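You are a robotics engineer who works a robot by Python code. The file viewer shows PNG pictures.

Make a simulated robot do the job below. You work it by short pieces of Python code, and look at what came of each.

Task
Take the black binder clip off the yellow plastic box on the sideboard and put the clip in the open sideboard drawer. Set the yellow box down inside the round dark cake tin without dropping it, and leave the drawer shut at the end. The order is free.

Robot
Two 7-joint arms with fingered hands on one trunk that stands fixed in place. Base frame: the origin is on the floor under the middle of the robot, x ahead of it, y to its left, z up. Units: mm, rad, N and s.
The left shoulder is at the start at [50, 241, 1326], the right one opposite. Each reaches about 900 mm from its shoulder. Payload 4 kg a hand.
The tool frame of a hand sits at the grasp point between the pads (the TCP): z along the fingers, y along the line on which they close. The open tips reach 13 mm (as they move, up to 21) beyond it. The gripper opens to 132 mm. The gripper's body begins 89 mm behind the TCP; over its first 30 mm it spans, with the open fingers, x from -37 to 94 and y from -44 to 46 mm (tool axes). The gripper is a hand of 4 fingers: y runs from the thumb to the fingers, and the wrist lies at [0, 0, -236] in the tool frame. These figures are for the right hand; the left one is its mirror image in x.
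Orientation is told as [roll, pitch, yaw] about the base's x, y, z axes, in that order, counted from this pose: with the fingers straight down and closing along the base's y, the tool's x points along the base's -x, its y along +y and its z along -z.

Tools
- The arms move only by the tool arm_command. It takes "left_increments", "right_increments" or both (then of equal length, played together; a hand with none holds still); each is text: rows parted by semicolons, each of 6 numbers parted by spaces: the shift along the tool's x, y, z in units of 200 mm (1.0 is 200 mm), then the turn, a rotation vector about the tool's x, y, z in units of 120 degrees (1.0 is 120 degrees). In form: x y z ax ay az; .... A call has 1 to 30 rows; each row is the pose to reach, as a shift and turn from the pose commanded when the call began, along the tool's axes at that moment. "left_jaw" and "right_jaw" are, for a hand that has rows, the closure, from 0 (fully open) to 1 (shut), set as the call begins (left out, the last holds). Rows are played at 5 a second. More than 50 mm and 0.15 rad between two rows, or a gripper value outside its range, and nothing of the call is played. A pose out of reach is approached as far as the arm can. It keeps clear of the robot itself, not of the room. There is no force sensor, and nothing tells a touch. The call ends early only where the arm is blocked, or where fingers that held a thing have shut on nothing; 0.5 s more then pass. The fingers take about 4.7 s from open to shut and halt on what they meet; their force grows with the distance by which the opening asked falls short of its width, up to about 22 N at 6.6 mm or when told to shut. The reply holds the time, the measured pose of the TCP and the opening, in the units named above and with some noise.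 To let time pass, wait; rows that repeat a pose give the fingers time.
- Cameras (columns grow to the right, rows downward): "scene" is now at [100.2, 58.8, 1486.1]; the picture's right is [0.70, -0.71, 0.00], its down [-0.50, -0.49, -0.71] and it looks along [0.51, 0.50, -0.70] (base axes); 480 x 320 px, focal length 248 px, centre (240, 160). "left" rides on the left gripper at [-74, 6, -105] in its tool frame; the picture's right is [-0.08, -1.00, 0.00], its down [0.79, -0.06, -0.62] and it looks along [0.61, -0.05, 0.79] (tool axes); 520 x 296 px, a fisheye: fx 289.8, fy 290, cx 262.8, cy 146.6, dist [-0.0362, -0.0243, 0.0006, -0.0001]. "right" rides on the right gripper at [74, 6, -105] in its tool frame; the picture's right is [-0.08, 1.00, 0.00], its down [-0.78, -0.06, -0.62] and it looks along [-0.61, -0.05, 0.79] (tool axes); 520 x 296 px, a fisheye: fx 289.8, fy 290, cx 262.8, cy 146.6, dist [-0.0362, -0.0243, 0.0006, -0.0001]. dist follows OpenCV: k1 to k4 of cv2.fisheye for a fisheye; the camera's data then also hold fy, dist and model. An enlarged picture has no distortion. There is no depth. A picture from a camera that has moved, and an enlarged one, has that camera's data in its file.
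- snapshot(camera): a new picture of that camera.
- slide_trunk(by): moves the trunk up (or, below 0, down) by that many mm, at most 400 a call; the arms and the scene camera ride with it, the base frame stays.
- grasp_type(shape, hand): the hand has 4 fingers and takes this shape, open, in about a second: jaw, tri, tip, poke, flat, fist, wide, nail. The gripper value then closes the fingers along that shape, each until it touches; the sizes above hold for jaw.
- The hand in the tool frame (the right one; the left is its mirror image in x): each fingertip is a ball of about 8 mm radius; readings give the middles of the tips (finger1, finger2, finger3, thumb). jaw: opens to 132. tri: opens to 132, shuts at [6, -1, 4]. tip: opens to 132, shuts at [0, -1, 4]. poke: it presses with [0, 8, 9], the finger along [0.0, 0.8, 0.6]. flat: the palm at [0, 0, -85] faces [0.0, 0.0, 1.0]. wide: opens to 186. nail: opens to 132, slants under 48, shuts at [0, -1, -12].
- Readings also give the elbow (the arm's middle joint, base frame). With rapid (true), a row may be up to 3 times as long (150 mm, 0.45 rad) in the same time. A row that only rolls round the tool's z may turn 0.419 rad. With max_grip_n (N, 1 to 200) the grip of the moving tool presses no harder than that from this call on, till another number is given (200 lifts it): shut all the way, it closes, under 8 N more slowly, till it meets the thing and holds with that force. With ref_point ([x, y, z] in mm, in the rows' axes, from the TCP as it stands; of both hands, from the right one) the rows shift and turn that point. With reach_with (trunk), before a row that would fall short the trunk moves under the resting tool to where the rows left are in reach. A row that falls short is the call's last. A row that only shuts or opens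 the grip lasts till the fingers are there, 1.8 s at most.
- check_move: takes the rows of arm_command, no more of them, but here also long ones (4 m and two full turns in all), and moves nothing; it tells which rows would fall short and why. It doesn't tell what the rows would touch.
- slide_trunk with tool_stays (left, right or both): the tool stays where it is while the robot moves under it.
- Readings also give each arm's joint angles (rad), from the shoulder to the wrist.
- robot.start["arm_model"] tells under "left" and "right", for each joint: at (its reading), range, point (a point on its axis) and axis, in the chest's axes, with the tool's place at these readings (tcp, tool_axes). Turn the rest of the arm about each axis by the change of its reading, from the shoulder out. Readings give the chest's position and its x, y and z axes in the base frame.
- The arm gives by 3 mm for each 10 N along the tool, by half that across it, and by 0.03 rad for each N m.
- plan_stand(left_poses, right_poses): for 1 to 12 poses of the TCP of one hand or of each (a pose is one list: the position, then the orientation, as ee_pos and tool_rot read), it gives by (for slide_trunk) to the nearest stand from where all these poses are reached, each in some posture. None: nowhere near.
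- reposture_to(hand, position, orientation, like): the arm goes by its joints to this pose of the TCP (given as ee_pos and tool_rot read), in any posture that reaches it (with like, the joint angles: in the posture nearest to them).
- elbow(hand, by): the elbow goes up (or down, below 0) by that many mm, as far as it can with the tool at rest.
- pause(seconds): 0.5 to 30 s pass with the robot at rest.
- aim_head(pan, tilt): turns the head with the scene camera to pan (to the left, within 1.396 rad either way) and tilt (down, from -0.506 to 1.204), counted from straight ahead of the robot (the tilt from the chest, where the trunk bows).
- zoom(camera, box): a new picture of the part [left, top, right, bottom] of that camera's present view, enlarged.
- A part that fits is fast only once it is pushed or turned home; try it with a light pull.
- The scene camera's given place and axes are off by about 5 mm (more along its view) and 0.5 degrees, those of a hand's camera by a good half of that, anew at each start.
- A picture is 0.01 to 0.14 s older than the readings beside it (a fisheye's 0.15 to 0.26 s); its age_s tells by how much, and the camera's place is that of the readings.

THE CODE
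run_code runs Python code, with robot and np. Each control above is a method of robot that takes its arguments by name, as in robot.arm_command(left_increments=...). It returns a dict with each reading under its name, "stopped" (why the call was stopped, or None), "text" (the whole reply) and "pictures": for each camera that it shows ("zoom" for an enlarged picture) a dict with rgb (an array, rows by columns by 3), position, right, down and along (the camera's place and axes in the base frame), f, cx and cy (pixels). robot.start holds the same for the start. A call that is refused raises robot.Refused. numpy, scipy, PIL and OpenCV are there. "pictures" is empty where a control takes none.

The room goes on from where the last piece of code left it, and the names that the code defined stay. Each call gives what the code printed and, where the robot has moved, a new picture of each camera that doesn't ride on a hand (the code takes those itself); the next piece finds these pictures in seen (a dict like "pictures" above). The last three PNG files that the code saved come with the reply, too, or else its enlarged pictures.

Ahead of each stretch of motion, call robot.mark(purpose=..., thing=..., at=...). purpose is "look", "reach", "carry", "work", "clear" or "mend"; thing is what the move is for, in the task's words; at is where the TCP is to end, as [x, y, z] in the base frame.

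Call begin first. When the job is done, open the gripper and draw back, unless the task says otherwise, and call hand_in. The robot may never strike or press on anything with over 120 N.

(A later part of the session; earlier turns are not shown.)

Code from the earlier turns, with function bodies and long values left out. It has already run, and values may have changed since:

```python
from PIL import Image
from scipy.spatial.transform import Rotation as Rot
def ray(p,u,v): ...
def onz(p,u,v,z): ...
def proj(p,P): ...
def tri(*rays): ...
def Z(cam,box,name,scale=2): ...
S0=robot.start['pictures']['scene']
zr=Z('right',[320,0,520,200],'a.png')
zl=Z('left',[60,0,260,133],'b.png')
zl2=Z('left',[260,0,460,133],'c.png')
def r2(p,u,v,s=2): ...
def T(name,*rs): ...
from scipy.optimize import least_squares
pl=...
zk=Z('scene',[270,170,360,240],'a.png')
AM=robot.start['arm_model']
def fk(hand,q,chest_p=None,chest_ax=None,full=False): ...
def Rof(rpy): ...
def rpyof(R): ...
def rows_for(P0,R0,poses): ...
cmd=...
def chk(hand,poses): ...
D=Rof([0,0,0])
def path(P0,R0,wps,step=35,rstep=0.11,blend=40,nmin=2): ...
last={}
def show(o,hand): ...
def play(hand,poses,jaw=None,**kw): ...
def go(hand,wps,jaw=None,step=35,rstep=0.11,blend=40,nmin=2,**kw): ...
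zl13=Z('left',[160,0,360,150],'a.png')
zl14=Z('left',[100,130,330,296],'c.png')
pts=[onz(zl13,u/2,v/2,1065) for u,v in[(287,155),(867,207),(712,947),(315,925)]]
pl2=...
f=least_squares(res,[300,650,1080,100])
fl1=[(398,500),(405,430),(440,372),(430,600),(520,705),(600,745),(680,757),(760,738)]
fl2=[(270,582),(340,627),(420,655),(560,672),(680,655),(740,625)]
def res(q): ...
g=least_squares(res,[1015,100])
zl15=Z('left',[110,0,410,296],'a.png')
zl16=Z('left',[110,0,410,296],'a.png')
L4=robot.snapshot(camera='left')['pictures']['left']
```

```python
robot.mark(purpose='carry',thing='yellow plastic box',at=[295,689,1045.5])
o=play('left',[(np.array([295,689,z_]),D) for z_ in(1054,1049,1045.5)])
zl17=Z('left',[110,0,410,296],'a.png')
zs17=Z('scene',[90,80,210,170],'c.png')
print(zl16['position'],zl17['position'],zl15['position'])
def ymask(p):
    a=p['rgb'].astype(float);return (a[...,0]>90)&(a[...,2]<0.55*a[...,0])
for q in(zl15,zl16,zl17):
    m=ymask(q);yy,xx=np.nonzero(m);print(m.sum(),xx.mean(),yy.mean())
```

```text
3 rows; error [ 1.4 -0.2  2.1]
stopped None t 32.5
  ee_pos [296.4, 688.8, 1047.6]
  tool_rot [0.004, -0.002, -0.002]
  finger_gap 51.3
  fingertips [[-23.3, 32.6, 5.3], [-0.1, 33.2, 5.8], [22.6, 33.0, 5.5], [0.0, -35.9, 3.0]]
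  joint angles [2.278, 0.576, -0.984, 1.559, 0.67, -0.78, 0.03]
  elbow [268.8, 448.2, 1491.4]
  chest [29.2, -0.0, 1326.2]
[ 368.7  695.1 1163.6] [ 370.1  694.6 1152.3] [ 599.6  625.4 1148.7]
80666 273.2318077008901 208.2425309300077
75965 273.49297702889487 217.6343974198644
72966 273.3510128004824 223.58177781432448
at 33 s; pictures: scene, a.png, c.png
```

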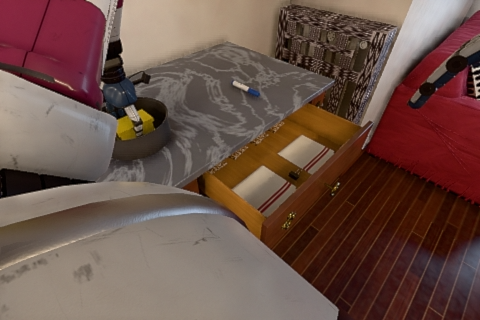

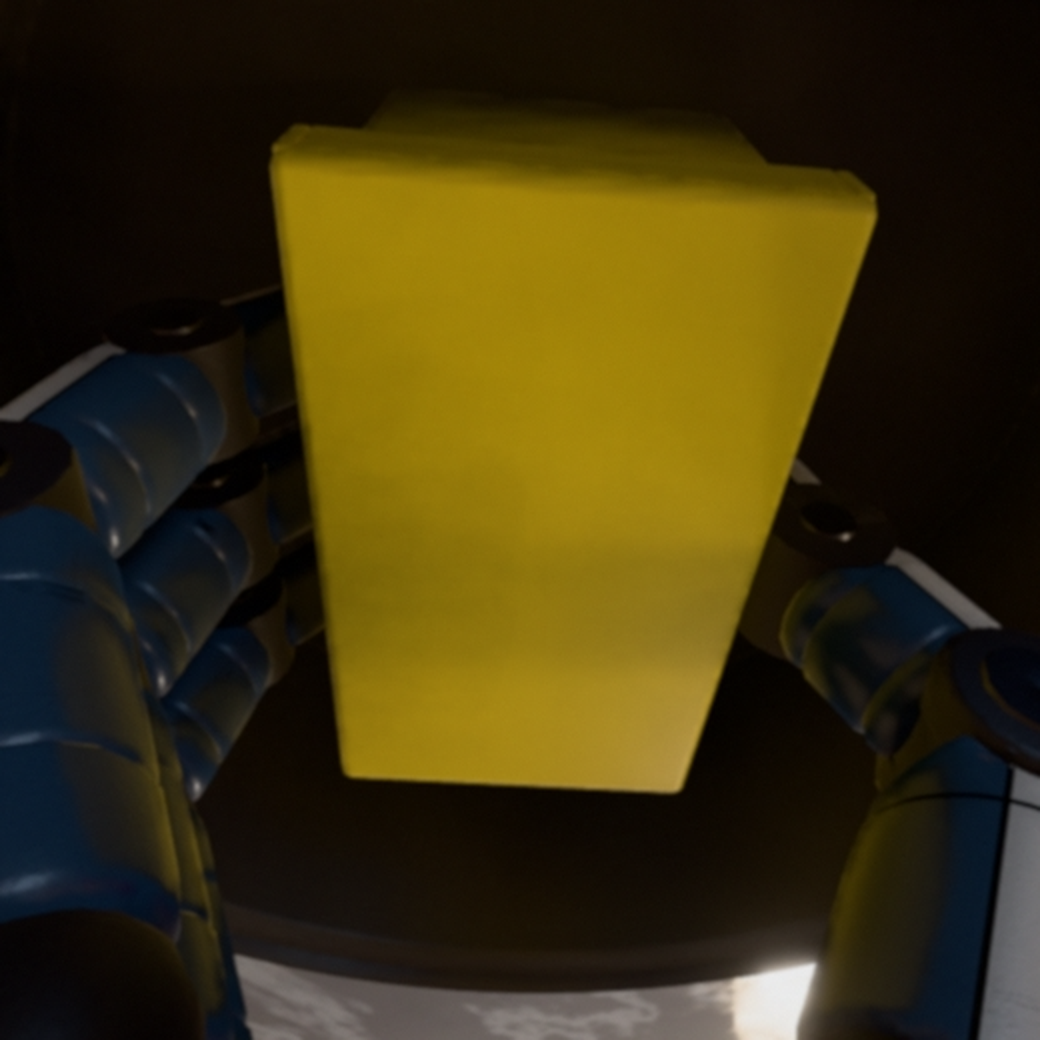

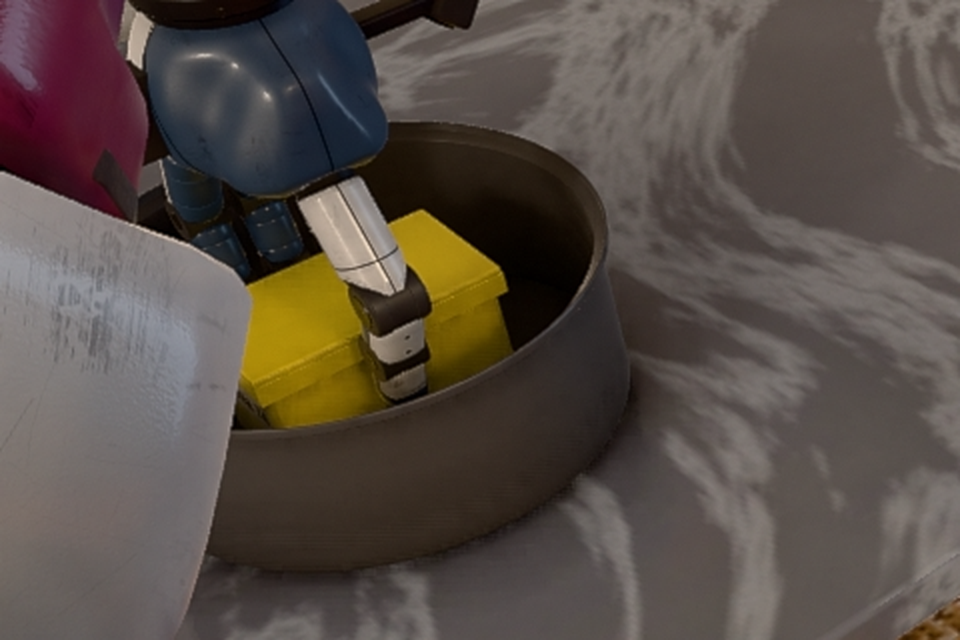

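```python
robot.mark(purpose='clear',thing='yellow plastic box',at=[320,670,1230])
o=play('left',[cmd['left']],jaw=0.36)
assert o['left_finger_gap']>76
o=go('left',[([295,689,1130],D),([320,670,1230],D)],step=34)
L5=robot.snapshot(camera='left')['pictures']['left']
Image.fromarray(L5['rgb']).resize((1040,592)).save('b.png')
print('ornament')
for p,pp in((zk,[(275,387),(306,405),(178,535),(220,547),(230,440),(250,510)]),(zr,[(168,272),(153,380),(140,325),(185,325)])):
    for u,v in pp:
        o_,d_=r2(p,u,v); print(o_+d_*(217-o_[1])/d_[1])
cmd['right']=(np.array(o['right_ee_pos']),Rof(o['right_tool_rot']))
for th,yaw,x,zz,ty in[(50,0,520,940,74),(50,-25,520,940,74),(65,-30,520,940,20),(65,-30,500,950,20),(60,-25,420,950,30)]:
    R_=Rof([np.radians(th),0,np.radians(yaw)]);off=R_@np.array([0,ty,5.])
    print('---',th,yaw,x,zz,ty)
    chk('right',[(np.array([x,180,zz])-off,R_),(np.array([x,465,zz])-off,R_)])
```

```text
1 rows; error [-0.1  0.6 -0.2]
stopped None t 33.9
  ee_pos [294.9, 689.6, 1045.3]
  tool_rot [0.0, 0.001, 0.0]
  finger_gap 81.8
  fingertips [[-23.9, 49.5, 6.6], [0.1, 50.2, 5.4], [23.0, 50.2, 4.8], [-0.5, -51.3, 3.1]]
  joint angles [2.276, 0.581, -0.981, 1.557, 0.67, -0.778, 0.03]
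  elbow [267.0, 451.9, 1489.8]
  chest [30.3, -0.5, 1325.1]
8 rows; error [-0.4  0.5 -0.2]
stopped None t 35.9
  ee_pos [319.6, 670.5, 1229.8]
  tool_rot [0.001, -0.001, 0.0]
  finger_gap 82.5
  fingertips [[-23.9, 49.5, 6.6], [0.1, 50.2, 5.4], [23.0, 50.2, 4.8], [0.2, -52.3, 3.0]]
  joint angles [2.459, 0.314, -1.211, 1.497, 0.583, -1.168, 0.145]
  elbow [259.5, 373.2, 1565.3]
  chest [29.7, 0.4, 1326.5]
ornament
[460.6 217.  924.9]
[486.2 217.  887.3]
[421.6 217.  890.5]
[451.6 217.  845.6]
[440.  217.  920.3]
[466.3 217.  849.8]
[419.6 217.  907.8]
[479.2 217.  912.7]
[451.4 217.  870.3]
[444.1 217.  950.4]
--- 50 0 520 940 74
right hand would fall short: row 2 (row 2: the arm would meet the robot's body; short by 140.0 mm and 0.0 rad; no clear posture reaches the last pose from here; with reach_with the robot looks for a place from which the rows are in reach)
right fingertips at the last pose, as now bent (base frame): [[496.0, 465.0, 940.0], [519.0, 465.0, 940.0], [542.0, 465.0, 940.0], [519.0, 368.0, 827.0]]
--- 50 -25 520 940 74
right hand would fall short: row 2 (row 2: the arm would meet the robot's body; short by 106.0 mm and 0.0 rad; no clear posture reaches the last pose from here; with reach_with the robot looks for a place from which the rows are in reach)
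right fingertips at the last pose, as now bent (base frame): [[499.0, 474.0, 940.0], [519.0, 465.0, 940.0], [540.0, 455.0, 940.0], [479.0, 377.0, 827.0]]
--- 65 -30 520 940 20
right hand would fall short: row 2 (row 2: the arm would meet the robot's body; short by 122.0 mm and 0.0 rad; no clear posture reaches the last pose from here; with reach_with the robot looks for a place from which the rows are in reach)
right fingertips at the last pose, as now bent (base frame): [[511.0, 496.0, 989.0], [531.0, 485.0, 989.0], [551.0, 473.0, 989.0], [499.0, 429.0, 854.0]]
--- 65 -30 500 950 20
right hand would fall short: row 2 (row 2: the arm would meet the robot's body; short by 127.0 mm and 0.0 rad; no clear posture reaches the last pose from here; with reach_with the robot looks for a place from which the rows are in reach)
right fingertips at the last pose, as now bent (base frame): [[491.0, 496.0, 999.0], [511.0, 485.0, 999.0], [531.0, 473.0, 999.0], [479.0, 429.0, 864.0]]
--- 60 -25 420 950 30
right hand would fall short: row 2 (row 2: joint 5 at its end (1 is at the shoulder); short by 143.0 mm and 0.0 rad; no clear posture reaches the last pose from here; with reach_with the robot looks for a place from which the rows are in reach)
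right fingertips at the last pose, as now bent (base frame): [[408.0, 494.0, 988.0], [429.0, 485.0, 988.0], [449.0, 475.0, 988.0], [397.0, 416.0, 860.0]]
at 36 s; pictures: scene, b.png
```

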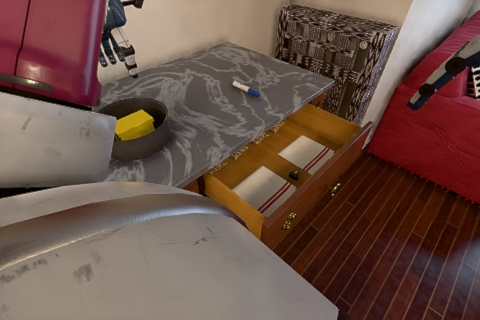

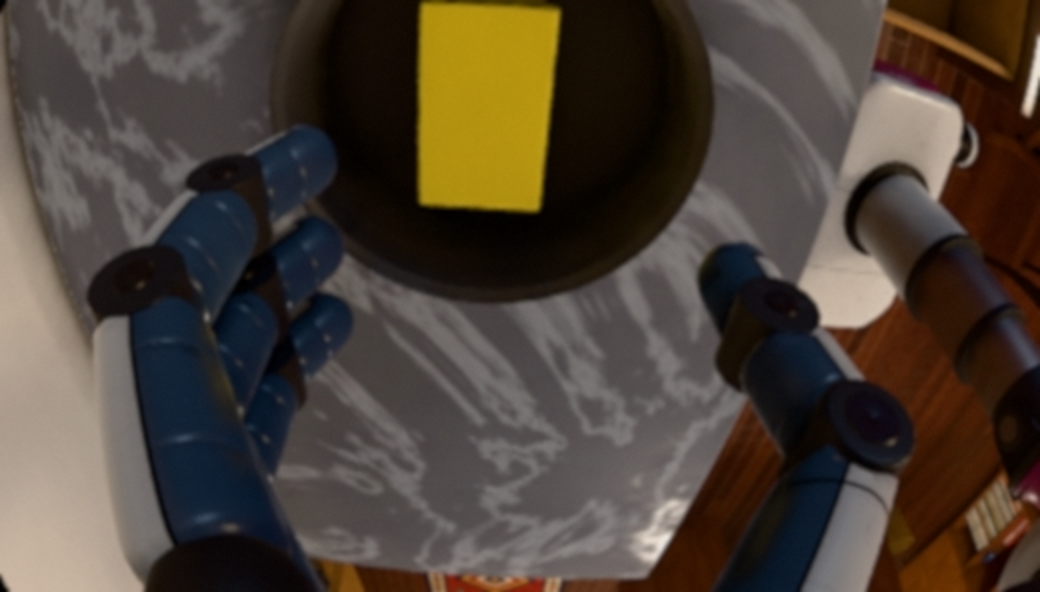

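```python
def plan(thd,x=545,zz=925):
    th=np.radians(thd);RP=Rof([th,0,0]);off=RP@np.array([0,74,5.])
    pre=np.array([x,188,zz])-off;end=np.array([x,465,zz])-off
    lp=path(*cmd['left'],[([x,pre[1]-8,1050],RP),(pre,RP)],step=38,blend=60)
    rp=path(*cmd['right'],[([450,-190,1325],D)],step=26)
    rp=rp+[rp[-1]]*(len(lp)-len(rp))
    return RP,off,pre,end,lp,rp
for thd in(35,42):
    RP,off,pre,end,lp,rp=plan(thd)
    print(thd,len(lp),pre,end)
    o=robot.check_move(left_increments=rows_for(*cmd['left'],lp+[(end,RP)]),right_increments=rows_for(*cmd['right'],rp+[rp[-1]]));print(o['text'])
    # clearance of the fingertips from the drawer front's top edge and the top
    for P,R in lp[8:]:
        print(P,'thumb',P+R@np.array([0,-76,4]),'fingers',P+R@np.array([0,74,5]))
```

```text
35 23 [545.  124.5 886.7] [545.  401.5 886.7]
left hand would fall short: row 12 (row 12: the arm would meet the robot's body; short by 35.0 mm and 0.035 rad; another posture of the arm reaches the last pose; with reach_with the robot looks for a place from which the rows are in reach)
left fingertips at the last pose, as now bent (base frame): [[569.0, 446.0, 909.0], [546.0, 446.0, 910.0], [523.0, 446.0, 910.0], [546.0, 361.0, 853.0]]
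right fingertips at the last pose, as now bent (base frame): [[427.0, -116.0, 1320.0], [450.0, -116.0, 1320.0], [473.0, -116.0, 1320.0], [450.0, -265.0, 1322.0]]
[ 429.8  399.8 1142.1] thumb [ 429.8  328.3 1116. ] fingers [ 429.8  472.  1159.1]
[ 443.2  366.9 1131.4] thumb [ 443.2  296.4 1102.7] fingers [ 443.2  438.4 1151. ]
[ 456.6  333.9 1120.7] thumb [ 456.6  264.5 1089.4] fingers [ 456.6  404.7 1142.9]
[ 470.  301. 1110.] thumb [ 470.   232.8 1076.2] fingers [ 470.   370.9 1134.7]
[ 483.4  268.  1099.3] thumb [ 483.4  201.1 1063. ] fingers [ 483.4  337.  1126.5]
[ 496.8  235.1 1088.6] thumb [ 496.8  169.5 1049.9] fingers [ 496.8  303.  1118.3]
[ 510.2  202.1 1077.8] thumb [ 510.2  138.  1036.8] fingers [ 510.2  268.9 1110. ]
[ 523.6  169.2 1067.1] thumb [ 523.6  106.6 1023.8] fingers [ 523.6  234.8 1101.7]
[ 534.8  141.8 1052.2] thumb [ 534.8   80.8 1006.6] fingers [ 534.8  206.1 1089.1]
[ 542.   125.2 1029.1] thumb [542.   65.2 982.2] fingers [ 542.   188.6 1067.4]
[544.9 119.3 997.8] thumb [544.9  59.3 950.9] fingers [ 544.9  182.8 1036.1]
[545.  120.9 960.9] thumb [545.   60.9 914. ] fingers [545.  184.4 999.2]
[545.  122.7 923.8] thumb [545.   62.7 876.9] fingers [545.  186.2 962.1]
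[545.  123.9 899. ] thumb [545.   63.9 852.2] fingers [545.  187.4 937.4]
[545.  124.5 886.7] thumb [545.   64.6 839.8] fingers [545. 188. 925.]
42 23 [545.  129.7 879.2] [545.  406.7 879.2]
left hand would fall short: row 11 (row 11: the arm would meet the robot's body; short by 32.0 mm and 0.035 rad; another posture of the arm reaches the last pose; with reach_with the robot looks for a place from which the rows are in reach)
left fingertips at the last pose, as now bent (base frame): [[569.0, 448.0, 907.0], [546.0, 448.0, 908.0], [523.0, 448.0, 908.0], [546.0, 370.0, 841.0]]
right fingertips at the last pose, as now bent (base frame): [[427.0, -116.0, 1320.0], [450.0, -116.0, 1320.0], [473.0, -116.0, 1320.0], [450.0, -265.0, 1322.0]]
[ 431.1  399.4 1141.2] thumb [ 431.1  329.7 1110.5] fingers [ 431.1  470.3 1162.7]
[ 444.6  366.4 1130.3] thumb [ 444.6  298.1 1096.6] fingers [ 444.6  436.3 1155. ]
[ 458.1  333.4 1119.5] thumb [ 458.1  266.7 1082.8] fingers [ 458.1  402.2 1147.2]
[ 471.7  300.3 1108.7] thumb [ 471.7  235.3 1069.1] fingers [ 471.7  367.9 1139.4]
[ 485.2  267.3 1097.8] thumb [ 485.2  204.1 1055.4] fingers [ 485.2  333.4 1131.5]
[ 498.8  234.3 1087. ] thumb [ 498.8  173.1 1041.8] fingers [ 498.8  298.9 1123.5]
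[ 512.3  201.3 1076.2] thumb [ 512.3  142.1 1028.4] fingers [ 512.3  264.2 1115.5]
[ 525.8  168.5 1065.2] thumb [ 525.8  111.5 1014.8] fingers [ 525.8  229.6 1107.2]
[ 536.4  143.  1048.6] thumb [536.4  88.3 995.8] fingers [ 536.4  202.2 1093.3]
[ 542.8  128.3 1023.9] thumb [542.8  74.5 970.1] fingers [ 542.8  186.7 1069.7]
[545.  124.4 990.9] thumb [545.   70.6 937.1] fingers [ 545.   182.8 1036.7]
[545.  126.2 953.7] thumb [545.   72.4 899.9] fingers [545.  184.5 999.5]
[545.  127.9 916.4] thumb [545.   74.1 862.6] fingers [545.  186.3 962.2]
[545.  129.1 891.6] thumb [545.   75.3 837.8] fingers [545.  187.4 937.4]
[545.  129.7 879.2] thumb [545.   75.9 825.4] fingers [545. 188. 925.]
at 36 s; pictures: scene
```

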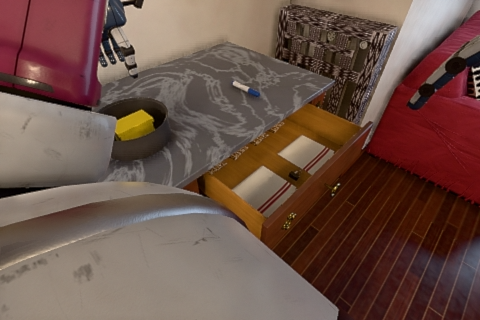

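```python
def test(wps,endp,both=True,step=38):
    lp=path(*cmd['left'],wps,step=step,blend=70)
    rp=path(*cmd['right'],[([450,-190,1325],D)],step=26); rp=rp+[rp[-1]]*(len(lp)+1-len(rp))
    a=dict(left_increments=rows_for(*cmd['left'],lp+[endp]))
    if both:a['right_increments']=rows_for(*cmd['right'],rp)
    o=robot.check_move(**a);return lp,o['text'].split('\n')[0]
for x in(545,570):
  for thd in(20,30,38):
    th=np.radians(thd);RP=Rof([th,0,0]);off=RP@np.array([0,74,5.])
    pre=np.array([x,190,930])-off;end=np.array([x,465,930])-off
    for fr in(0.3,0.7):
      for both in(False,True):
        lp,t=test([([x+20,370,1060],D),([x,125,1025],Rof([th*fr,0,0])),(pre,RP)],(end,RP),both)
        print(x,thd,fr,both,len(lp),t[:150])
```

```text
545 20 0.3 False 23 left hand would fall short: row 18 (row 18: the arm would meet the robot's body; short by 10.0 mm and 0.0 rad; another posture of the arm reaches the 
545 20 0.3 True 23 left hand would fall short: row 18 (row 18: the arm would meet the robot's body; short by 10.0 mm and 0.0 rad; another posture of the arm reaches the 
545 20 0.7 False 23 left hand would fall short: row 18 (row 18: the arm would meet the robot's body; short by 32.0 mm and 0.035 rad; another posture of the arm reaches th
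545 20 0.7 True 23 left hand would fall short: row 18 (row 18: the arm would meet the robot's body; short by 32.0 mm and 0.035 rad; another posture of the arm reaches th
545 30 0.3 False 23 left hand would fall short: row 18 (row 18: the arm would meet the robot's body; short by 21.0 mm and 0.017 rad; another posture of the arm reaches th
545 30 0.3 True 23 left hand would fall short: row 18 (row 18: the arm would meet the robot's body; short by 21.0 mm and 0.017 rad; another posture of the arm reaches th
545 30 0.7 False 23 left hand would fall short: row 17 (row 17: the arm would meet the robot's body; short by 34.0 mm and 0.052 rad; another posture of the arm reaches th
545 30 0.7 True 23 left hand would fall short: row 17 (row 17: the arm would meet the robot's body; short by 34.0 mm and 0.052 rad; another posture of the arm reaches th
545 38 0.3 False 24 left hand would fall short: row 18 (row 18: the arm would meet the robot's body; short by 29.0 mm and 0.035 rad; another posture of the arm reaches th
545 38 0.3 True 24 left hand would fall short: row 18 (row 18: the arm would meet the robot's body; short by 29.0 mm and 0.035 rad; another posture of the arm reaches th
545 38 0.7 False 24 left hand would fall short: row 17 (row 17: the arm would meet the robot's body; short by 35.0 mm and 0.07 rad; another posture of the arm reaches the
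545 38 0.7 True 24 left hand would fall short: row 17 (row 17: the arm would meet the robot's body; short by 35.0 mm and 0.07 rad; another posture of the arm reaches the
570 20 0.3 False 23 left hand would fall short: row 19 (row 19: the arm would meet the robot's body; short by 25.0 mm and 0.017 rad; another posture of the arm reaches th
570 20 0.3 True 23 left hand would fall short: row 19 (row 19: the arm would meet the robot's body; short by 10.0 mm and 0.0 rad; another posture of the arm reaches the 
570 20 0.7 False 23 left hand would fall short: row 18 (row 18: the arm would meet the robot's body; short by 34.0 mm and 0.035 rad; another posture of the arm reaches th
570 20 0.7 True 23 left hand would fall short: row 18 (row 18: the arm would meet the robot's body; short by 34.0 mm and 0.035 rad; another posture of the arm reaches th
570 30 0.3 False 24 left hand would fall short: row 19 (row 19: the arm would meet the robot's body; short by 29.0 mm and 0.017 rad; another posture of the arm reaches th
570 30 0.3 True 24 left hand would fall short: row 19 (row 19: the arm would meet the robot's body; short by 29.0 mm and 0.017 rad; another posture of the arm reaches th
570 30 0.7 False 24 left hand would fall short: row 18 (row 18: the arm would meet the robot's body; short by 31.0 mm and 0.052 rad; another posture of the arm reaches th
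570 30 0.7 True 24 left hand would fall short: row 18 (row 18: the arm would meet the robot's body; short by 31.0 mm and 0.052 rad; another posture of the arm reaches th
570 38 0.3 False 25 left hand would fall short: row 19 (row 19: the arm would meet the robot's body; short by 18.0 mm and 0.017 rad; another posture of the arm reaches th
570 38 0.3 True 25 left hand would fall short: row 19 (row 19: the arm would meet the robot's body; short by 8.0 mm and 0.0 rad; another posture of the arm reaches the l
570 38 0.7 False 24 left hand would fall short: row 17 (row 17: the arm would meet the robot's body; short by 24.0 mm and 0.035 rad; another posture of the arm reaches th
570 38 0.7 True 24 left hand would fall short: row 17 (row 17: the arm would meet the robot's body; short by 24.0 mm and 0.035 rad; another posture of the arm reaches th
at 36 s; pictures: scene
```

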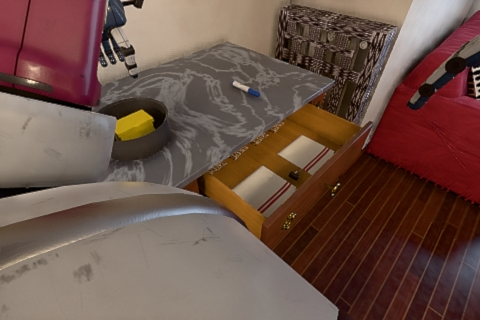

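```python
def ik(hand,P,R,q0,fix=None):
    rg=np.array(AM[hand]['range'])
    def res(q):
        p,r=fk(hand,q);e=list(p-P)+list(300*Rot.from_matrix(r.T@R).as_rotvec())
        if fix is not None:e.append(300*(q[fix[0]]-fix[1]))
        return np.r_[e,0.3*(q-q0)]
    f_=least_squares(res,np.clip(q0,rg[:,0]+1e-3,rg[:,1]-1e-3),bounds=(rg[:,0],rg[:,1]));return f_.x,np.linalg.norm(f_.fun[:6])
def segd(a,b,p):
    t=np.clip((p-a)@(b-a)/((b-a)@(b-a)),0,1);return np.linalg.norm(a+t*(b-a)-p)
np.set_printoptions(precision=2,suppress=True)
rt=[np.array([x,95,1320.]) for x in(437,483)]+[np.array([x,60,1415.]) for x in(366,497)]
for nm,lp in(('direct',plan(35)[4]),('low',test([([565,370,1060],D),([545,125,1025],Rof([0.157,0,0])),(np.array([545,123,897]),Rof([.524,0,0]))],(end,RP))[0])):
    q=np.array(last['left']['left_joint angles']);print(nm)
    for i,(P,R) in enumerate(lp):
        q,e=ik('left',P,R,q);pts=fk('left',q,full=True)[2]
        if i>7:print(i+1,P.round(),q,round(e,1),'elbow',pts[3].round(),'d right',round(min(segd(pts[4],pts[5],p) for p in rt)))
```

```text
direct
9 [ 430.  400. 1142.] [ 2.44 -0.4  -0.63  2.06  0.69 -0.64  0.72] 0.0 elbow [ 278.  123. 1556.] d right 157
10 [ 443.  367. 1131.] [ 2.47 -0.4  -0.47  2.04  0.49 -0.58  1.  ] 0.0 elbow [ 271.  119. 1561.] d right 143
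11 [ 457.  334. 1121.] [ 2.48 -0.4  -0.34  2.    0.28 -0.56  1.3 ] 0.0 elbow [ 269.  116. 1561.] d right 124
12 [ 470.  301. 1110.] [ 2.47 -0.4  -0.22  1.95  0.07 -0.58  1.58] 0.0 elbow [ 271.  112. 1557.] d right 102
13 [ 483.  268. 1099.] [ 2.44 -0.4  -0.11  1.88 -0.1  -0.63  1.82] 0.0 elbow [ 278.  109. 1549.] d right 69
14 [ 497.  235. 1089.] [ 2.39 -0.4  -0.02  1.78 -0.25 -0.71  2.02] 0.0 elbow [ 287.  107. 1537.] d right 28
15 [ 510.  202. 1078.] [ 2.33 -0.4   0.07  1.67 -0.37 -0.81  2.18] 0.0 elbow [ 299.  104. 1521.] d right 9
16 [ 524.  169. 1067.] [ 2.25 -0.4   0.14  1.54 -0.47 -0.93  2.3 ] 0.0 elbow [ 313.  102. 1500.] d right 40
17 [ 535.  142. 1052.] [ 2.15 -0.4   0.21  1.41 -0.57 -1.05  2.4 ] 0.0 elbow [ 328.  101. 1473.] d right 43
18 [ 542.  125. 1029.] [ 2.05 -0.4   0.24  1.3  -0.65 -1.11  2.46] 0.0 elbow [ 341.  100. 1444.] d right 61
19 [545. 119. 998.] [ 1.96 -0.4   0.24  1.23 -0.7  -1.12  2.49] 0.0 elbow [ 351.  100. 1416.] d right 50
20 [545. 121. 961.] [ 1.86 -0.4   0.22  1.18 -0.74 -1.1   2.52] 0.0 elbow [ 359.  100. 1386.] d right 38
21 [545. 123. 924.] [ 1.75 -0.4   0.19  1.1  -0.77 -1.09  2.54] 0.0 elbow [ 364.  101. 1353.] d right 47
22 [545. 124. 899.] [ 1.68 -0.4   0.17  1.04 -0.79 -1.08  2.55] 0.0 elbow [ 365.  102. 1329.] d right 65
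23 [545. 125. 887.] [ 1.64 -0.4   0.16  1.01 -0.79 -1.08  2.55] 0.0 elbow [ 365.  102. 1317.] d right 75
low
9 [ 499.  451. 1106.] [ 2.18 -0.11 -0.8   1.63  0.87 -0.97  0.52] 0.0 elbow [ 344.  225. 1505.] d right 245
10 [ 521.  424. 1091.] [ 2.14 -0.15 -0.77  1.59  0.89 -0.97  0.58] 0.0 elbow [ 351.  210. 1490.] d right 222
11 [ 540.  396. 1076.] [ 2.09 -0.19 -0.74  1.55  0.91 -0.97  0.65] 0.0 elbow [ 356.  195. 1477.] d right 197
12 [ 553.  366. 1065.] [ 2.07 -0.24 -0.71  1.53  0.93 -0.96  0.71] 0.0 elbow [ 358.  177. 1467.] d right 172
13 [ 559.  332. 1056.] [ 2.06 -0.32 -0.69  1.53  0.95 -0.94  0.78] 0.0 elbow [ 354.  150. 1459.] d right 142
14 [ 559.  296. 1049.] [ 2.07 -0.4  -0.65  1.56  0.95 -0.91  0.85] 0.0 elbow [ 346.  123. 1458.] d right 115
15 [ 556.  259. 1044.] [ 2.13 -0.4  -0.48  1.58  0.79 -0.81  1.02] 0.0 elbow [ 336.  119. 1474.] d right 103
16 [ 553.  222. 1039.] [ 2.18 -0.4  -0.33  1.58  0.62 -0.74  1.22] 0.0 elbow [ 329.  115. 1484.] d right 78
17 [ 550.  185. 1033.] [ 2.2  -0.4  -0.2   1.57  0.44 -0.7   1.43] 0.0 elbow [ 325.  112. 1489.] d right 49
18 [ 547.  154. 1023.] [ 2.19 -0.4  -0.09  1.54  0.27 -0.68  1.63] 0.0 elbow [ 326.  109. 1485.] d right 21
19 [ 546.  134. 1002.] [ 2.14 -0.4  -0.01  1.49  0.05 -0.68  1.86] 0.0 elbow [ 333.  107. 1469.] d right 6
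20 [545. 125. 972.] [ 2.03 -0.4   0.06  1.4  -0.25 -0.73  2.15] 0.0 elbow [ 345.  104. 1439.] d right 29
21 [545. 124. 935.] [ 1.89 -0.4   0.1   1.28 -0.49 -0.83  2.36] 0.0 elbow [ 358.  103. 1397.] d right 25
22 [545. 123. 910.] [ 1.79 -0.4   0.12  1.17 -0.62 -0.91  2.46] 0.0 elbow [ 364.  103. 1364.] d right 36
23 [545. 123. 897.] [ 1.73 -0.4   0.13  1.11 -0.68 -0.96  2.49] 0.0 elbow [ 365.  103. 1345.] d right 51
at 36 s; pictures: scene
```

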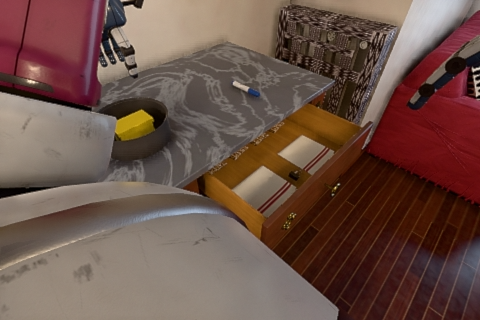

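```python
np.set_printoptions(precision=1,suppress=True)
rp=path(*cmd['right'],[([450,-235,1325],D)],step=40)
o=robot.check_move(right_increments=rows_for(*cmd['right'],rp));print(o['text'])
assert 'every row is in reach' in o['text']
robot.mark(purpose='clear',thing='sideboard drawer',at=[450,-235,1325])
o=play('right',rp)
for thd in(30,35,42):
    RP,off,pre,end,lp,_=plan(thd)
    print(thd,robot.check_move(left_increments=rows_for(*cmd['left'],lp+[(pre+(end-pre)*k/6,RP) for k in range(1,7)]))['text'])
```

```text
every row is in reach
right fingertips at the last pose, as now bent (base frame): [[427.0, -161.0, 1321.0], [450.0, -161.0, 1321.0], [473.0, -161.0, 1321.0], [450.0, -310.0, 1322.0]]
9 rows; error [-1.2 -0.6 -0.6]
stopped None t 38.2
  ee_pos [448.8, -235.6, 1324.4]
  tool_rot [0.003, 0.0, -0.001]
  finger_gap 131.8
  fingertips [[23.1, 74.1, 4.8], [-0.8, 73.3, 4.9], [-22.9, 74.1, 4.5], [-0.2, -74.6, 4.0]]
  joint angles [2.759, 0.565, 0.618, 1.78, -0.684, -1.391, -0.929]
  elbow [183.9, -409.0, 1592.7]
  chest [29.8, -0.2, 1325.5]
30 left hand would fall short: row 12 (row 12: the arm would meet the robot's body; short by 9.0 mm and 0.0 rad; another posture of the arm reaches the last pose; with reach_with the robot looks for a place from which the rows are in reach)
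left fingertips at the last pose, as now bent (base frame): [[569.0, 445.0, 911.0], [546.0, 445.0, 912.0], [523.0, 445.0, 912.0], [546.0, 355.0, 863.0]]
35 left hand would fall short: row 12 (row 12: the arm would meet the robot's body; short by 35.0 mm and 0.035 rad; another posture of the arm reaches the last pose; with reach_with the robot looks for a place from which the rows are in reach)
left fingertips at the last pose, as now bent (base frame): [[569.0, 446.0, 909.0], [546.0, 446.0, 910.0], [523.0, 446.0, 910.0], [546.0, 361.0, 853.0]]
42 left hand would fall short: row 11 (row 11: the arm would meet the robot's body; short by 32.0 mm and 0.035 rad; another posture of the arm reaches the last pose; with reach_with the robot looks for a place from which the rows are in reach)
left fingertips at the last pose, as now bent (base frame): [[569.0, 448.0, 907.0], [546.0, 448.0, 908.0], [523.0, 448.0, 908.0], [546.0, 370.0, 841.0]]
at 38 s; pictures: scene
```

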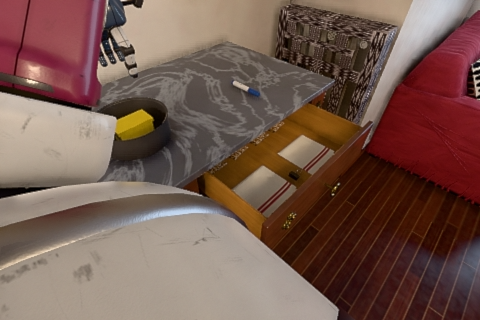

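```python
def test2(wps,pre,end,RP,step=38):
    lp=path(*cmd['left'],wps,step=step,blend=70)
    o=robot.check_move(left_increments=rows_for(*cmd['left'],lp+[(pre+(end-pre)*k/4,RP) for k in range(1,5)]));return lp,o['text'].split('\n')[0]
for x in(545,570):
  for thd in(20,30,38):
    th=np.radians(thd);RP=Rof([th,0,0]);off=RP@np.array([0,74,5.])
    pre=np.array([x,190,930])-off;end=np.array([x,465,930])-off
    for fr in(0.3,0.7):
        lp,t=test2([([x+20,370,1060],D),([x,120,1025],Rof([th*fr,0,0])),(pre,RP)],pre,end,RP)
        print(x,thd,fr,len(lp),t[:170])
```

```text
545 20 0.3 23 left hand would fall short: row 19 (row 19: the arm would meet the robot's body; short by 8.0 mm and 0.0 rad; another posture of the arm reaches the last pose; with reach
545 20 0.7 23 left hand would fall short: row 17 (row 17: the arm would meet the robot's body; short by 6.0 mm and 0.0 rad; another posture of the arm reaches the last pose; with reach
545 30 0.3 23 left hand would fall short: row 18 (row 18: the arm would meet the robot's body; short by 30.0 mm and 0.017 rad; another posture of the arm reaches the last pose; with re
545 30 0.7 23 left hand would fall short: row 17 (row 17: the arm would meet the robot's body; short by 37.0 mm and 0.052 rad; another posture of the arm reaches the last pose; with re
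545 38 0.3 24 left hand would fall short: row 18 (row 18: the arm would meet the robot's body; short by 30.0 mm and 0.035 rad; another posture of the arm reaches the last pose; with re
545 38 0.7 24 left hand would fall short: row 17 (row 17: the arm would meet the robot's body; short by 37.0 mm and 0.07 rad; another posture of the arm reaches the last pose; with rea
570 20 0.3 24 left hand would fall short: row 20 (row 20: the arm would meet the robot's body; short by 19.0 mm and 0.017 rad; another posture of the arm reaches the last pose; with re
570 20 0.7 24 left hand would fall short: row 19 (row 19: the arm would meet the robot's body; short by 32.0 mm and 0.035 rad; another posture of the arm reaches the last pose; with re
570 30 0.3 24 left hand would fall short: row 19 (row 19: the arm would meet the robot's body; short by 7.0 mm and 0.0 rad; another posture of the arm reaches the last pose; with reach
570 30 0.7 24 left hand would fall short: row 18 (row 18: the arm would meet the robot's body; short by 33.0 mm and 0.052 rad; another posture of the arm reaches the last pose; with re
570 38 0.3 25 left hand would fall short: row 19 (row 19: the arm would meet the robot's body; short by 17.0 mm and 0.017 rad; another posture of the arm reaches the last pose; with re
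570 38 0.7 24 left hand would fall short: row 17 (row 17: the arm would meet the robot's body; short by 36.0 mm and 0.07 rad; another posture of the arm reaches the last pose; with rea
at 38 s; pictures: scene
```

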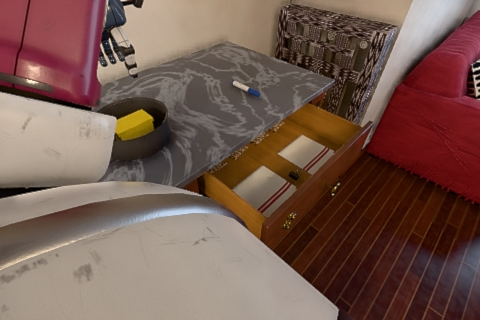

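```python
np.set_printoptions(precision=2,suppress=True)
q0=np.array(last['left']['left_joint angles'])
th=np.radians(33);RP=Rof([th,0,0]);off=RP@np.array([0,74,5.])
pre=np.array([545,190,930])-off;end=np.array([545,455,930])-off
up=np.array([545,118,1045.])
q=np.array([2.1,-0.4,0.22,1.35,-0.6,-1.08,2.43]);sols={}
for j2 in(-0.3,-0.2,-0.1,0,0.1):
    q,e=ik('left',up,RP,q,fix=(1,j2));sols[j2]=q
    print(j2,q,round(e,1),fk('left',q,full=True)[2][3].round())
for j2 in(-0.1,):
    q1=sols[j2]
    for t in np.linspace(0,1,11):
        P,R,pts=fk('left',q0+(q1-q0)*t,full=True);print(round(t,1),P.round(),np.degrees(rpyof(R)).round(),'elbow',pts[3].round(),'wrist',pts[5].round())
    q=q1
    for P,R in path(up,RP,[(pre,RP),(end,RP)],step=45,blend=10):
        q,e=ik('left',P,R,q);print(P.round(),q,round(e,1),fk('left',q,full=True)[2][3].round())
o=chk('left',[([628,325,1030],D),([570,170,1030],Rof([th*0.6,0,0])),(pre,RP),(end,RP)])
```

```text
-0.3 [ 2.06 -0.3   0.38  1.31 -0.78 -1.18  2.51] 0.0 [ 350.  128. 1453.]
-0.2 [ 2.01 -0.2   0.52  1.31 -0.96 -1.27  2.59] 0.0 [ 363.  157. 1443.]
-0.1 [ 1.94 -0.1   0.68  1.31 -1.13 -1.39  2.66] 0.0 [ 375.  187. 1426.]
0 [ 1.84 -0.    0.87  1.31 -1.33 -1.53  2.71] 0.0 [ 386.  217. 1398.]
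0.1 [ 1.68  0.1   1.14  1.31 -1.57 -1.73  2.73] 0.0 [ 393.  247. 1352.]
0.0 [ 320.  670. 1229.] [ 0. -0. -0.] elbow [ 259.  374. 1565.] wrist [ 319.  669. 1465.]
0.1 [ 355.  622. 1202.] [-2.  9.  0.] elbow [ 279.  358. 1555.] wrist [ 390.  631. 1435.]
0.2 [ 383.  576. 1177.] [-1. 17.  0.] elbow [ 297.  341. 1543.] wrist [ 453.  580. 1403.]
0.3 [ 408.  530. 1155.] [ 3. 24.  1.] elbow [ 314.  323. 1531.] wrist [ 506.  519. 1369.]
0.4 [ 432.  485. 1134.] [ 9. 29.  2.] elbow [ 330.  304. 1517.] wrist [ 548.  450. 1336.]
0.5 [ 455.  438. 1113.] [17. 32.  3.] elbow [ 343.  285. 1502.] wrist [ 577.  374. 1306.]
0.6 [ 479.  387. 1094.] [25. 30.  4.] elbow [ 354.  265. 1487.] wrist [ 593.  294. 1279.]
0.7 [ 501.  330. 1076.] [31. 26.  3.] elbow [ 362.  245. 1471.] wrist [ 596.  213. 1258.]
0.8 [ 520.  266. 1060.] [35. 19.  2.] elbow [ 369.  225. 1456.] wrist [ 588.  134. 1244.]
0.9 [ 536.  195. 1049.] [35. 10.  0.] elbow [ 373.  206. 1441.] wrist [ 570.   58. 1239.]
1.0 [ 545.  118. 1045.] [33.  0. -0.] elbow [ 375.  187. 1426.] wrist [ 545.  -11. 1243.]
[ 545.  119. 1029.] [ 1.91 -0.11  0.67  1.29 -1.15 -1.37  2.67] 0.0 [ 378.  185. 1415.]
[545. 120. 996.] [ 1.84 -0.12  0.64  1.26 -1.17 -1.33  2.68] 0.0 [ 383.  180. 1392.]
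[545. 122. 955.] [ 1.75 -0.14  0.61  1.2  -1.2  -1.29  2.69] 0.0 [ 386.  175. 1362.]
[545. 124. 915.] [ 1.65 -0.16  0.58  1.12 -1.23 -1.26  2.69] 0.0 [ 387.  168. 1328.]
[545. 145. 894.] [ 1.62 -0.13  0.55  1.12 -1.25 -1.22  2.69] 0.0 [ 389.  179. 1317.]
[545. 186. 894.] [ 1.66 -0.06  0.52  1.21 -1.29 -1.16  2.7 ] 0.0 [ 393.  206. 1329.]
[545. 227. 894.] [ 1.69  0.02  0.48  1.28 -1.32 -1.11  2.69] 0.0 [ 394.  233. 1338.]
[545. 268. 894.] [ 1.71  0.09  0.44  1.33 -1.36 -1.07  2.68] 0.0 [ 393.  258. 1345.]
[545. 309. 894.] [ 1.73  0.16  0.41  1.36 -1.39 -1.02  2.65] 0.0 [ 391.  283. 1351.]
[545. 349. 894.] [ 1.74  0.23  0.37  1.38 -1.42 -0.98  2.62] 0.0 [ 387.  307. 1354.]
[545. 377. 894.] [ 1.75  0.27  0.34  1.38 -1.44 -0.96  2.59] 0.0 [ 383.  323. 1355.]
[545. 390. 894.] [ 1.75  0.3   0.33  1.38 -1.45 -0.94  2.58] 0.0 [ 381.  331. 1356.]
left hand would fall short: row 2 (row 2: the arm would meet the robot's body; short by 51.0 mm and 0.105 rad; another posture of the arm reaches the last pose; with reach_with the robot looks for a place from which the rows are in reach)
left fingertips at the last pose, as now bent (base frame): [[569.0, 436.0, 915.0], [546.0, 435.0, 916.0], [523.0, 435.0, 916.0], [546.0, 349.0, 862.0]]
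at 38 s; pictures: scene
```

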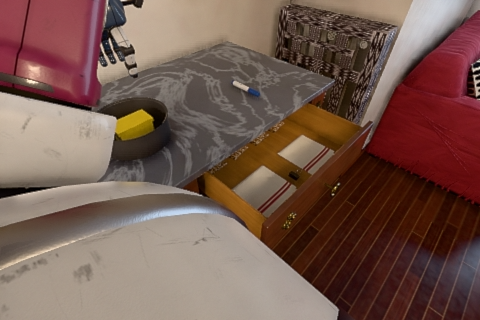

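```python
np.set_printoptions(precision=1,suppress=True)
up=np.array([545,118,1062.])
q1,e=ik('left',up,RP,sols[-0.1],fix=(1,-0.08))
robot.mark(purpose='reach',thing='sideboard drawer',at=[float(x) for x in pre])
try:
    o=robot.reposture_to(hand='left',position=up.tolist(),orientation=[float(th),0.0,0.0],like=[float(x) for x in q1])
    last['left']=o;show(o,'left')
    cmd['left']=(np.array(o['left_ee_pos']),Rof(o['left_tool_rot']))
    lp=path(*cmd['left'],[(pre,RP),(end+[0,15,0],RP)],step=25,blend=15)
    chk('left',lp)
    L6=robot.snapshot(camera='left')['pictures']['left']
    Image.fromarray(L6['rgb']).resize((1040,592)).save('a.png')
    R6=robot.snapshot(camera='right')['pictures']['right']
    Image.fromarray(R6['rgb']).resize((1040,592)).save('b.png')
except robot.Refused as ex: print('refused',ex)
```

```text
stopped None t 41.6
  ee_pos [545.5, 117.1, 1061.6]
  tool_rot [0.579, 0.002, 0.004]
  finger_gap 82.5
  fingertips [[-23.9, 49.5, 6.6], [0.1, 50.2, 5.4], [23.0, 50.2, 4.8], [0.2, -52.3, 3.0]]
  joint angles [1.941, -0.065, 0.752, 1.311, -1.176, -1.454, 2.669]
  elbow [374.7, 199.2, 1425.0]
  chest [29.9, -0.0, 1325.3]
every row is in reach
left fingertips at the last pose, as now bent (base frame): [[569.0, 451.0, 916.0], [546.0, 450.0, 916.0], [523.0, 450.0, 916.0], [546.0, 364.0, 863.0]]
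at 42 s; pictures: scene, a.png, b.png
```

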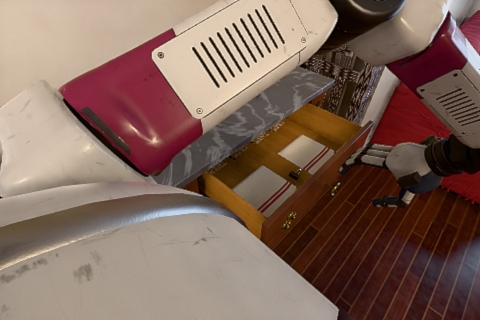

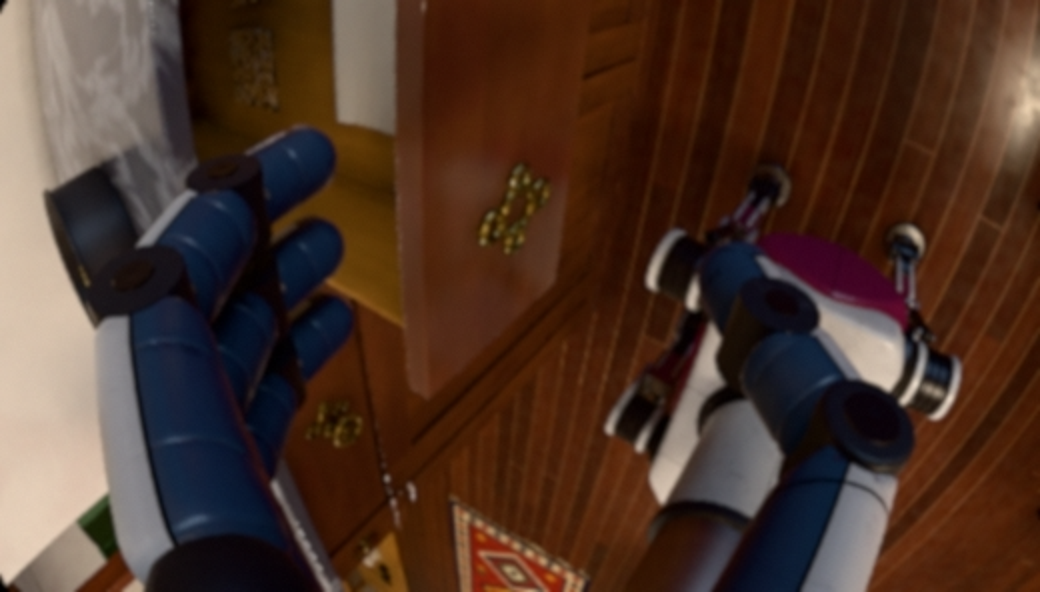

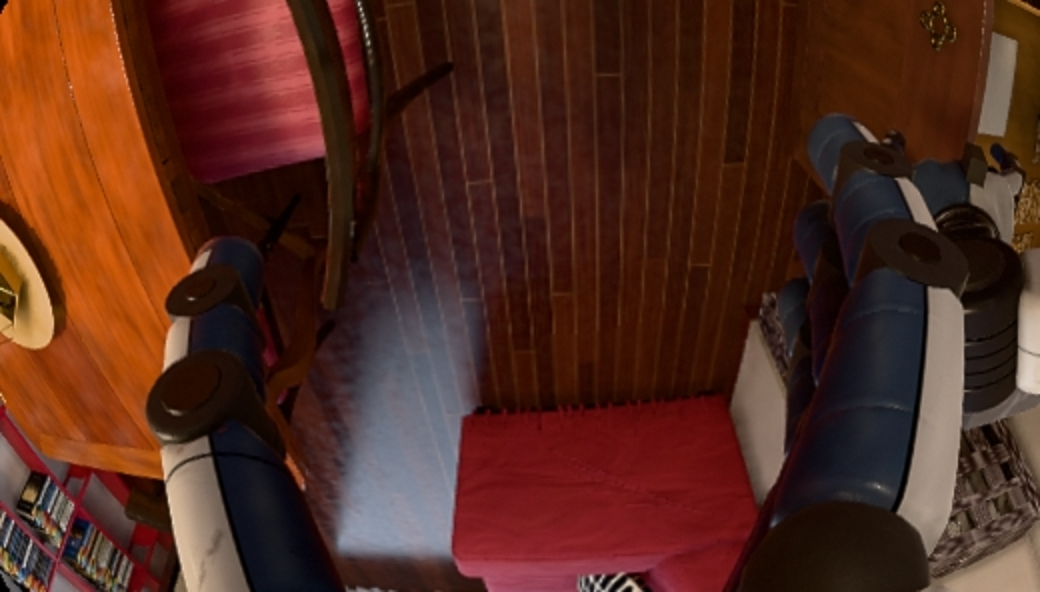

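```python
zl18=Z('left',[130,110,310,280],'a.png')
zs18=Z('scene',[175,160,235,210],'b.png')
zs19=Z('scene',[295,70,355,120],'c.png')
```

```text
at 42 s; pictures: a.png, b.png, c.png
```

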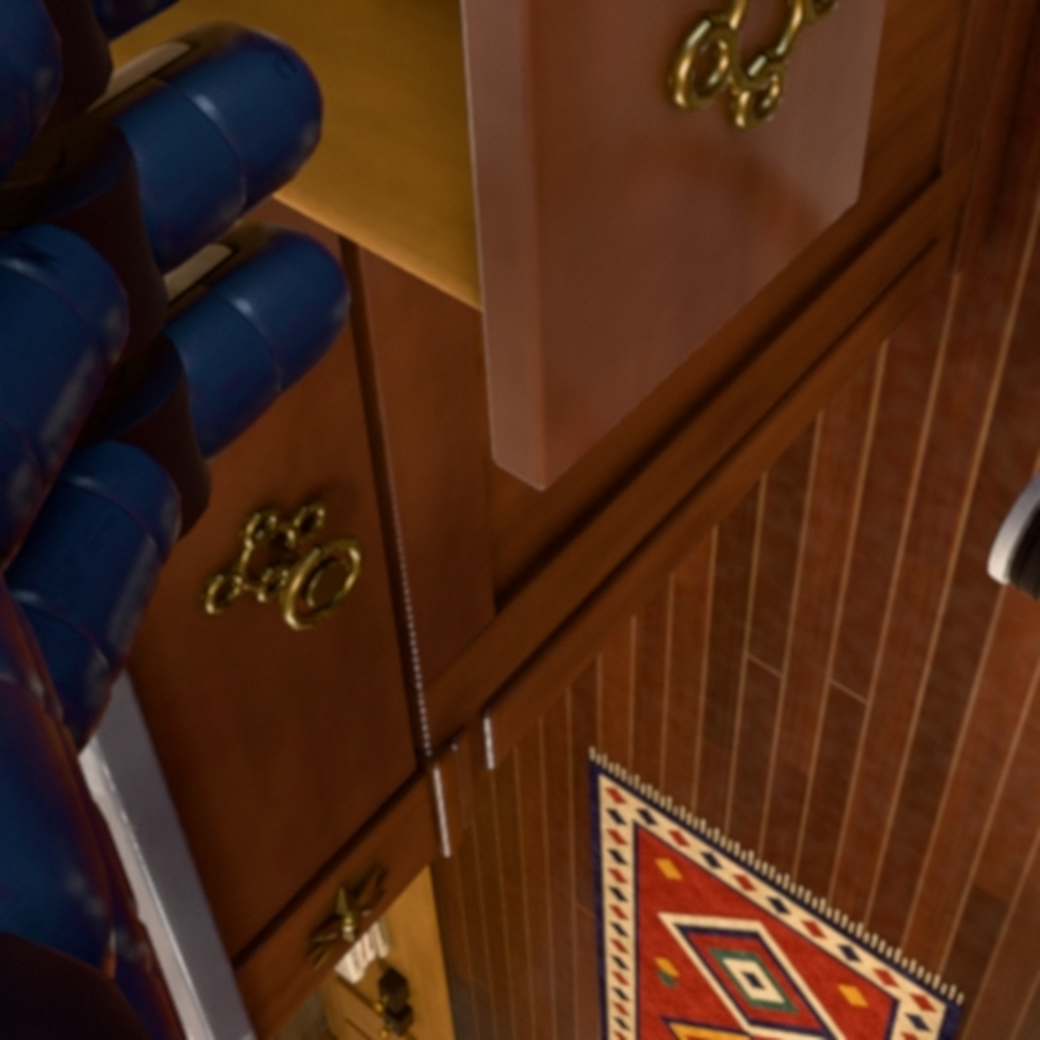

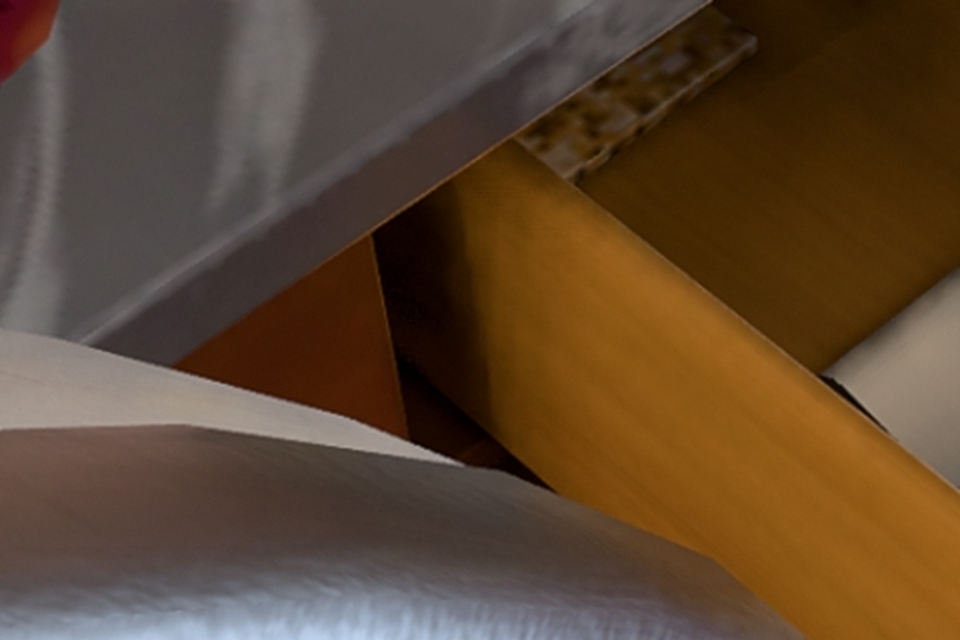

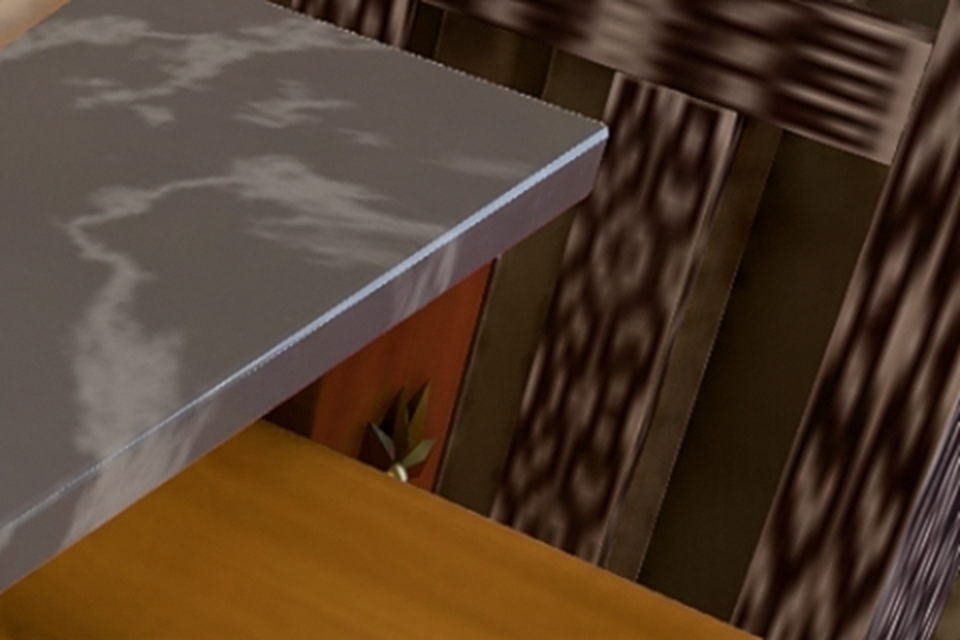

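```python
A=T('front top outer',r2(zl18,544,490),r2(zl2,572,497))
T('front top inner',r2(zl18,493,461),r2(zl2,543,496))
def onp(p,u,v,k,val):
    o_,d_=r2(p,u,v);return o_+d_*(val-o_[k])/d_[k]
B=onp(zl18,859,199,1,A[1]);print('bottom outer',B,onp(zl18,859,199,0,A[0]))
T('bottom outer',r2(zl18,859,199),r2(zr,156,143))
for zz in(B[2],B[2]+5):
    print('neighbour bottom edge',[onp(zl18,u,v,2,zz) for u,v in[(340,240),(380,500),(416,768)]])
for x in(A[0]-3,A[0]-6): print('neighbour side edge',[onp(zs18,u,v,0,x) for u,v in[(372,236),(408,435)]])
print('knob in scene',proj(S0,[[635,184,897]]))
```

```text
front top outer [351.2 223.6 977.4] [1.4 1.4]
front top inner [351.5 238.7 978.7] [0.7 0.7]
bottom outer [349.1 223.6 826.6] [351.2 222.4 829.1]
bottom outer [353.4 221.9 831.9] [0.8 0.8]
neighbour bottom edge [array([203.1, 477.6, 826.6]), array([ 28.4, 475.9, 826.6]), array([-230.6,  478.5,  826.6])]
neighbour bottom edge [array([209.5, 471.2, 831.6]), array([ 37.5, 469.5, 831.6]), array([-217.5,  472.1,  831.6])]
neighbour side edge [array([348.2, 476.9, 943.4]), array([348.2, 477.6, 869.7])]
neighbour side edge [array([345.2, 471.9, 949.9]), array([345.2, 472.5, 877.1])]
knob in scene [[334.5 188.8]]
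at 42 s; pictures: none, as the robot has not moved
```

```python
pre=np.array([548,198,925])-off;end=np.array([548,461,925])-off
robot.mark(purpose='reach',thing='sideboard drawer',at=[float(x) for x in pre])
o=go('left',[(pre+[0,-12,25],RP),(pre,RP)],jaw=0.0,step=26,blend=14,max_grip_n=200)
assert not o['stopped'] and np.linalg.norm(np.array(o['left_ee_pos'])-pre)<6
robot.mark(purpose='work',thing='sideboard drawer',at=[float(x) for x in end])
o=go('left',[(end,RP)],step=17)
L7=robot.snapshot(camera='left')['pictures']['left']
Image.fromarray(L7['rgb']).resize((1040,592)).save('a.png')
zs20=Z('scene',[180,90,340,220],'b.png')
print(np.array(o['left_ee_pos'])+np.array(o['left_fingertips'])@Rof(o['left_tool_rot']).T)
```

```text
9 rows; error [-2.2  0.2  0.4]
stopped None t 43.7
  ee_pos [545.8, 133.4, 889.3]
  tool_rot [0.575, -0.002, -0.003]
  finger_gap 131.7
  fingertips [[-22.7, 74.0, 5.5], [-0.5, 73.7, 5.0], [23.1, 73.3, 5.1], [0.6, -75.9, 3.5]]
  joint angles [1.58, -0.14, 0.599, 1.068, -1.299, -1.262, 2.693]
  elbow [385.2, 175.0, 1303.3]
  chest [29.2, 0.8, 1325.7]
18 rows; error [ 1.3 -3.5  1.7]
stopped None t 47.7
  ee_pos [549.3, 392.7, 890.6]
  tool_rot [0.577, -0.005, 0.001]
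  finger_gap 131.2
  fingertips [[-22.7, 74.0, 5.5], [-0.5, 73.7, 5.0], [23.1, 73.3, 5.1], [0.6, -75.9, 3.5]]
  joint angles [1.71, 0.333, 0.398, 1.351, -1.511, -0.984, 2.573]
  elbow [377.1, 345.7, 1345.1]
  chest [29.0, -0.8, 1327.5]
[[571.8 457.7 926.5]
 [549.6 457.2 926.6]
 [526.  456.9 926.2]
 [549.  331.  846.3]]
at 48 s; pictures: scene, a.png, b.png
```

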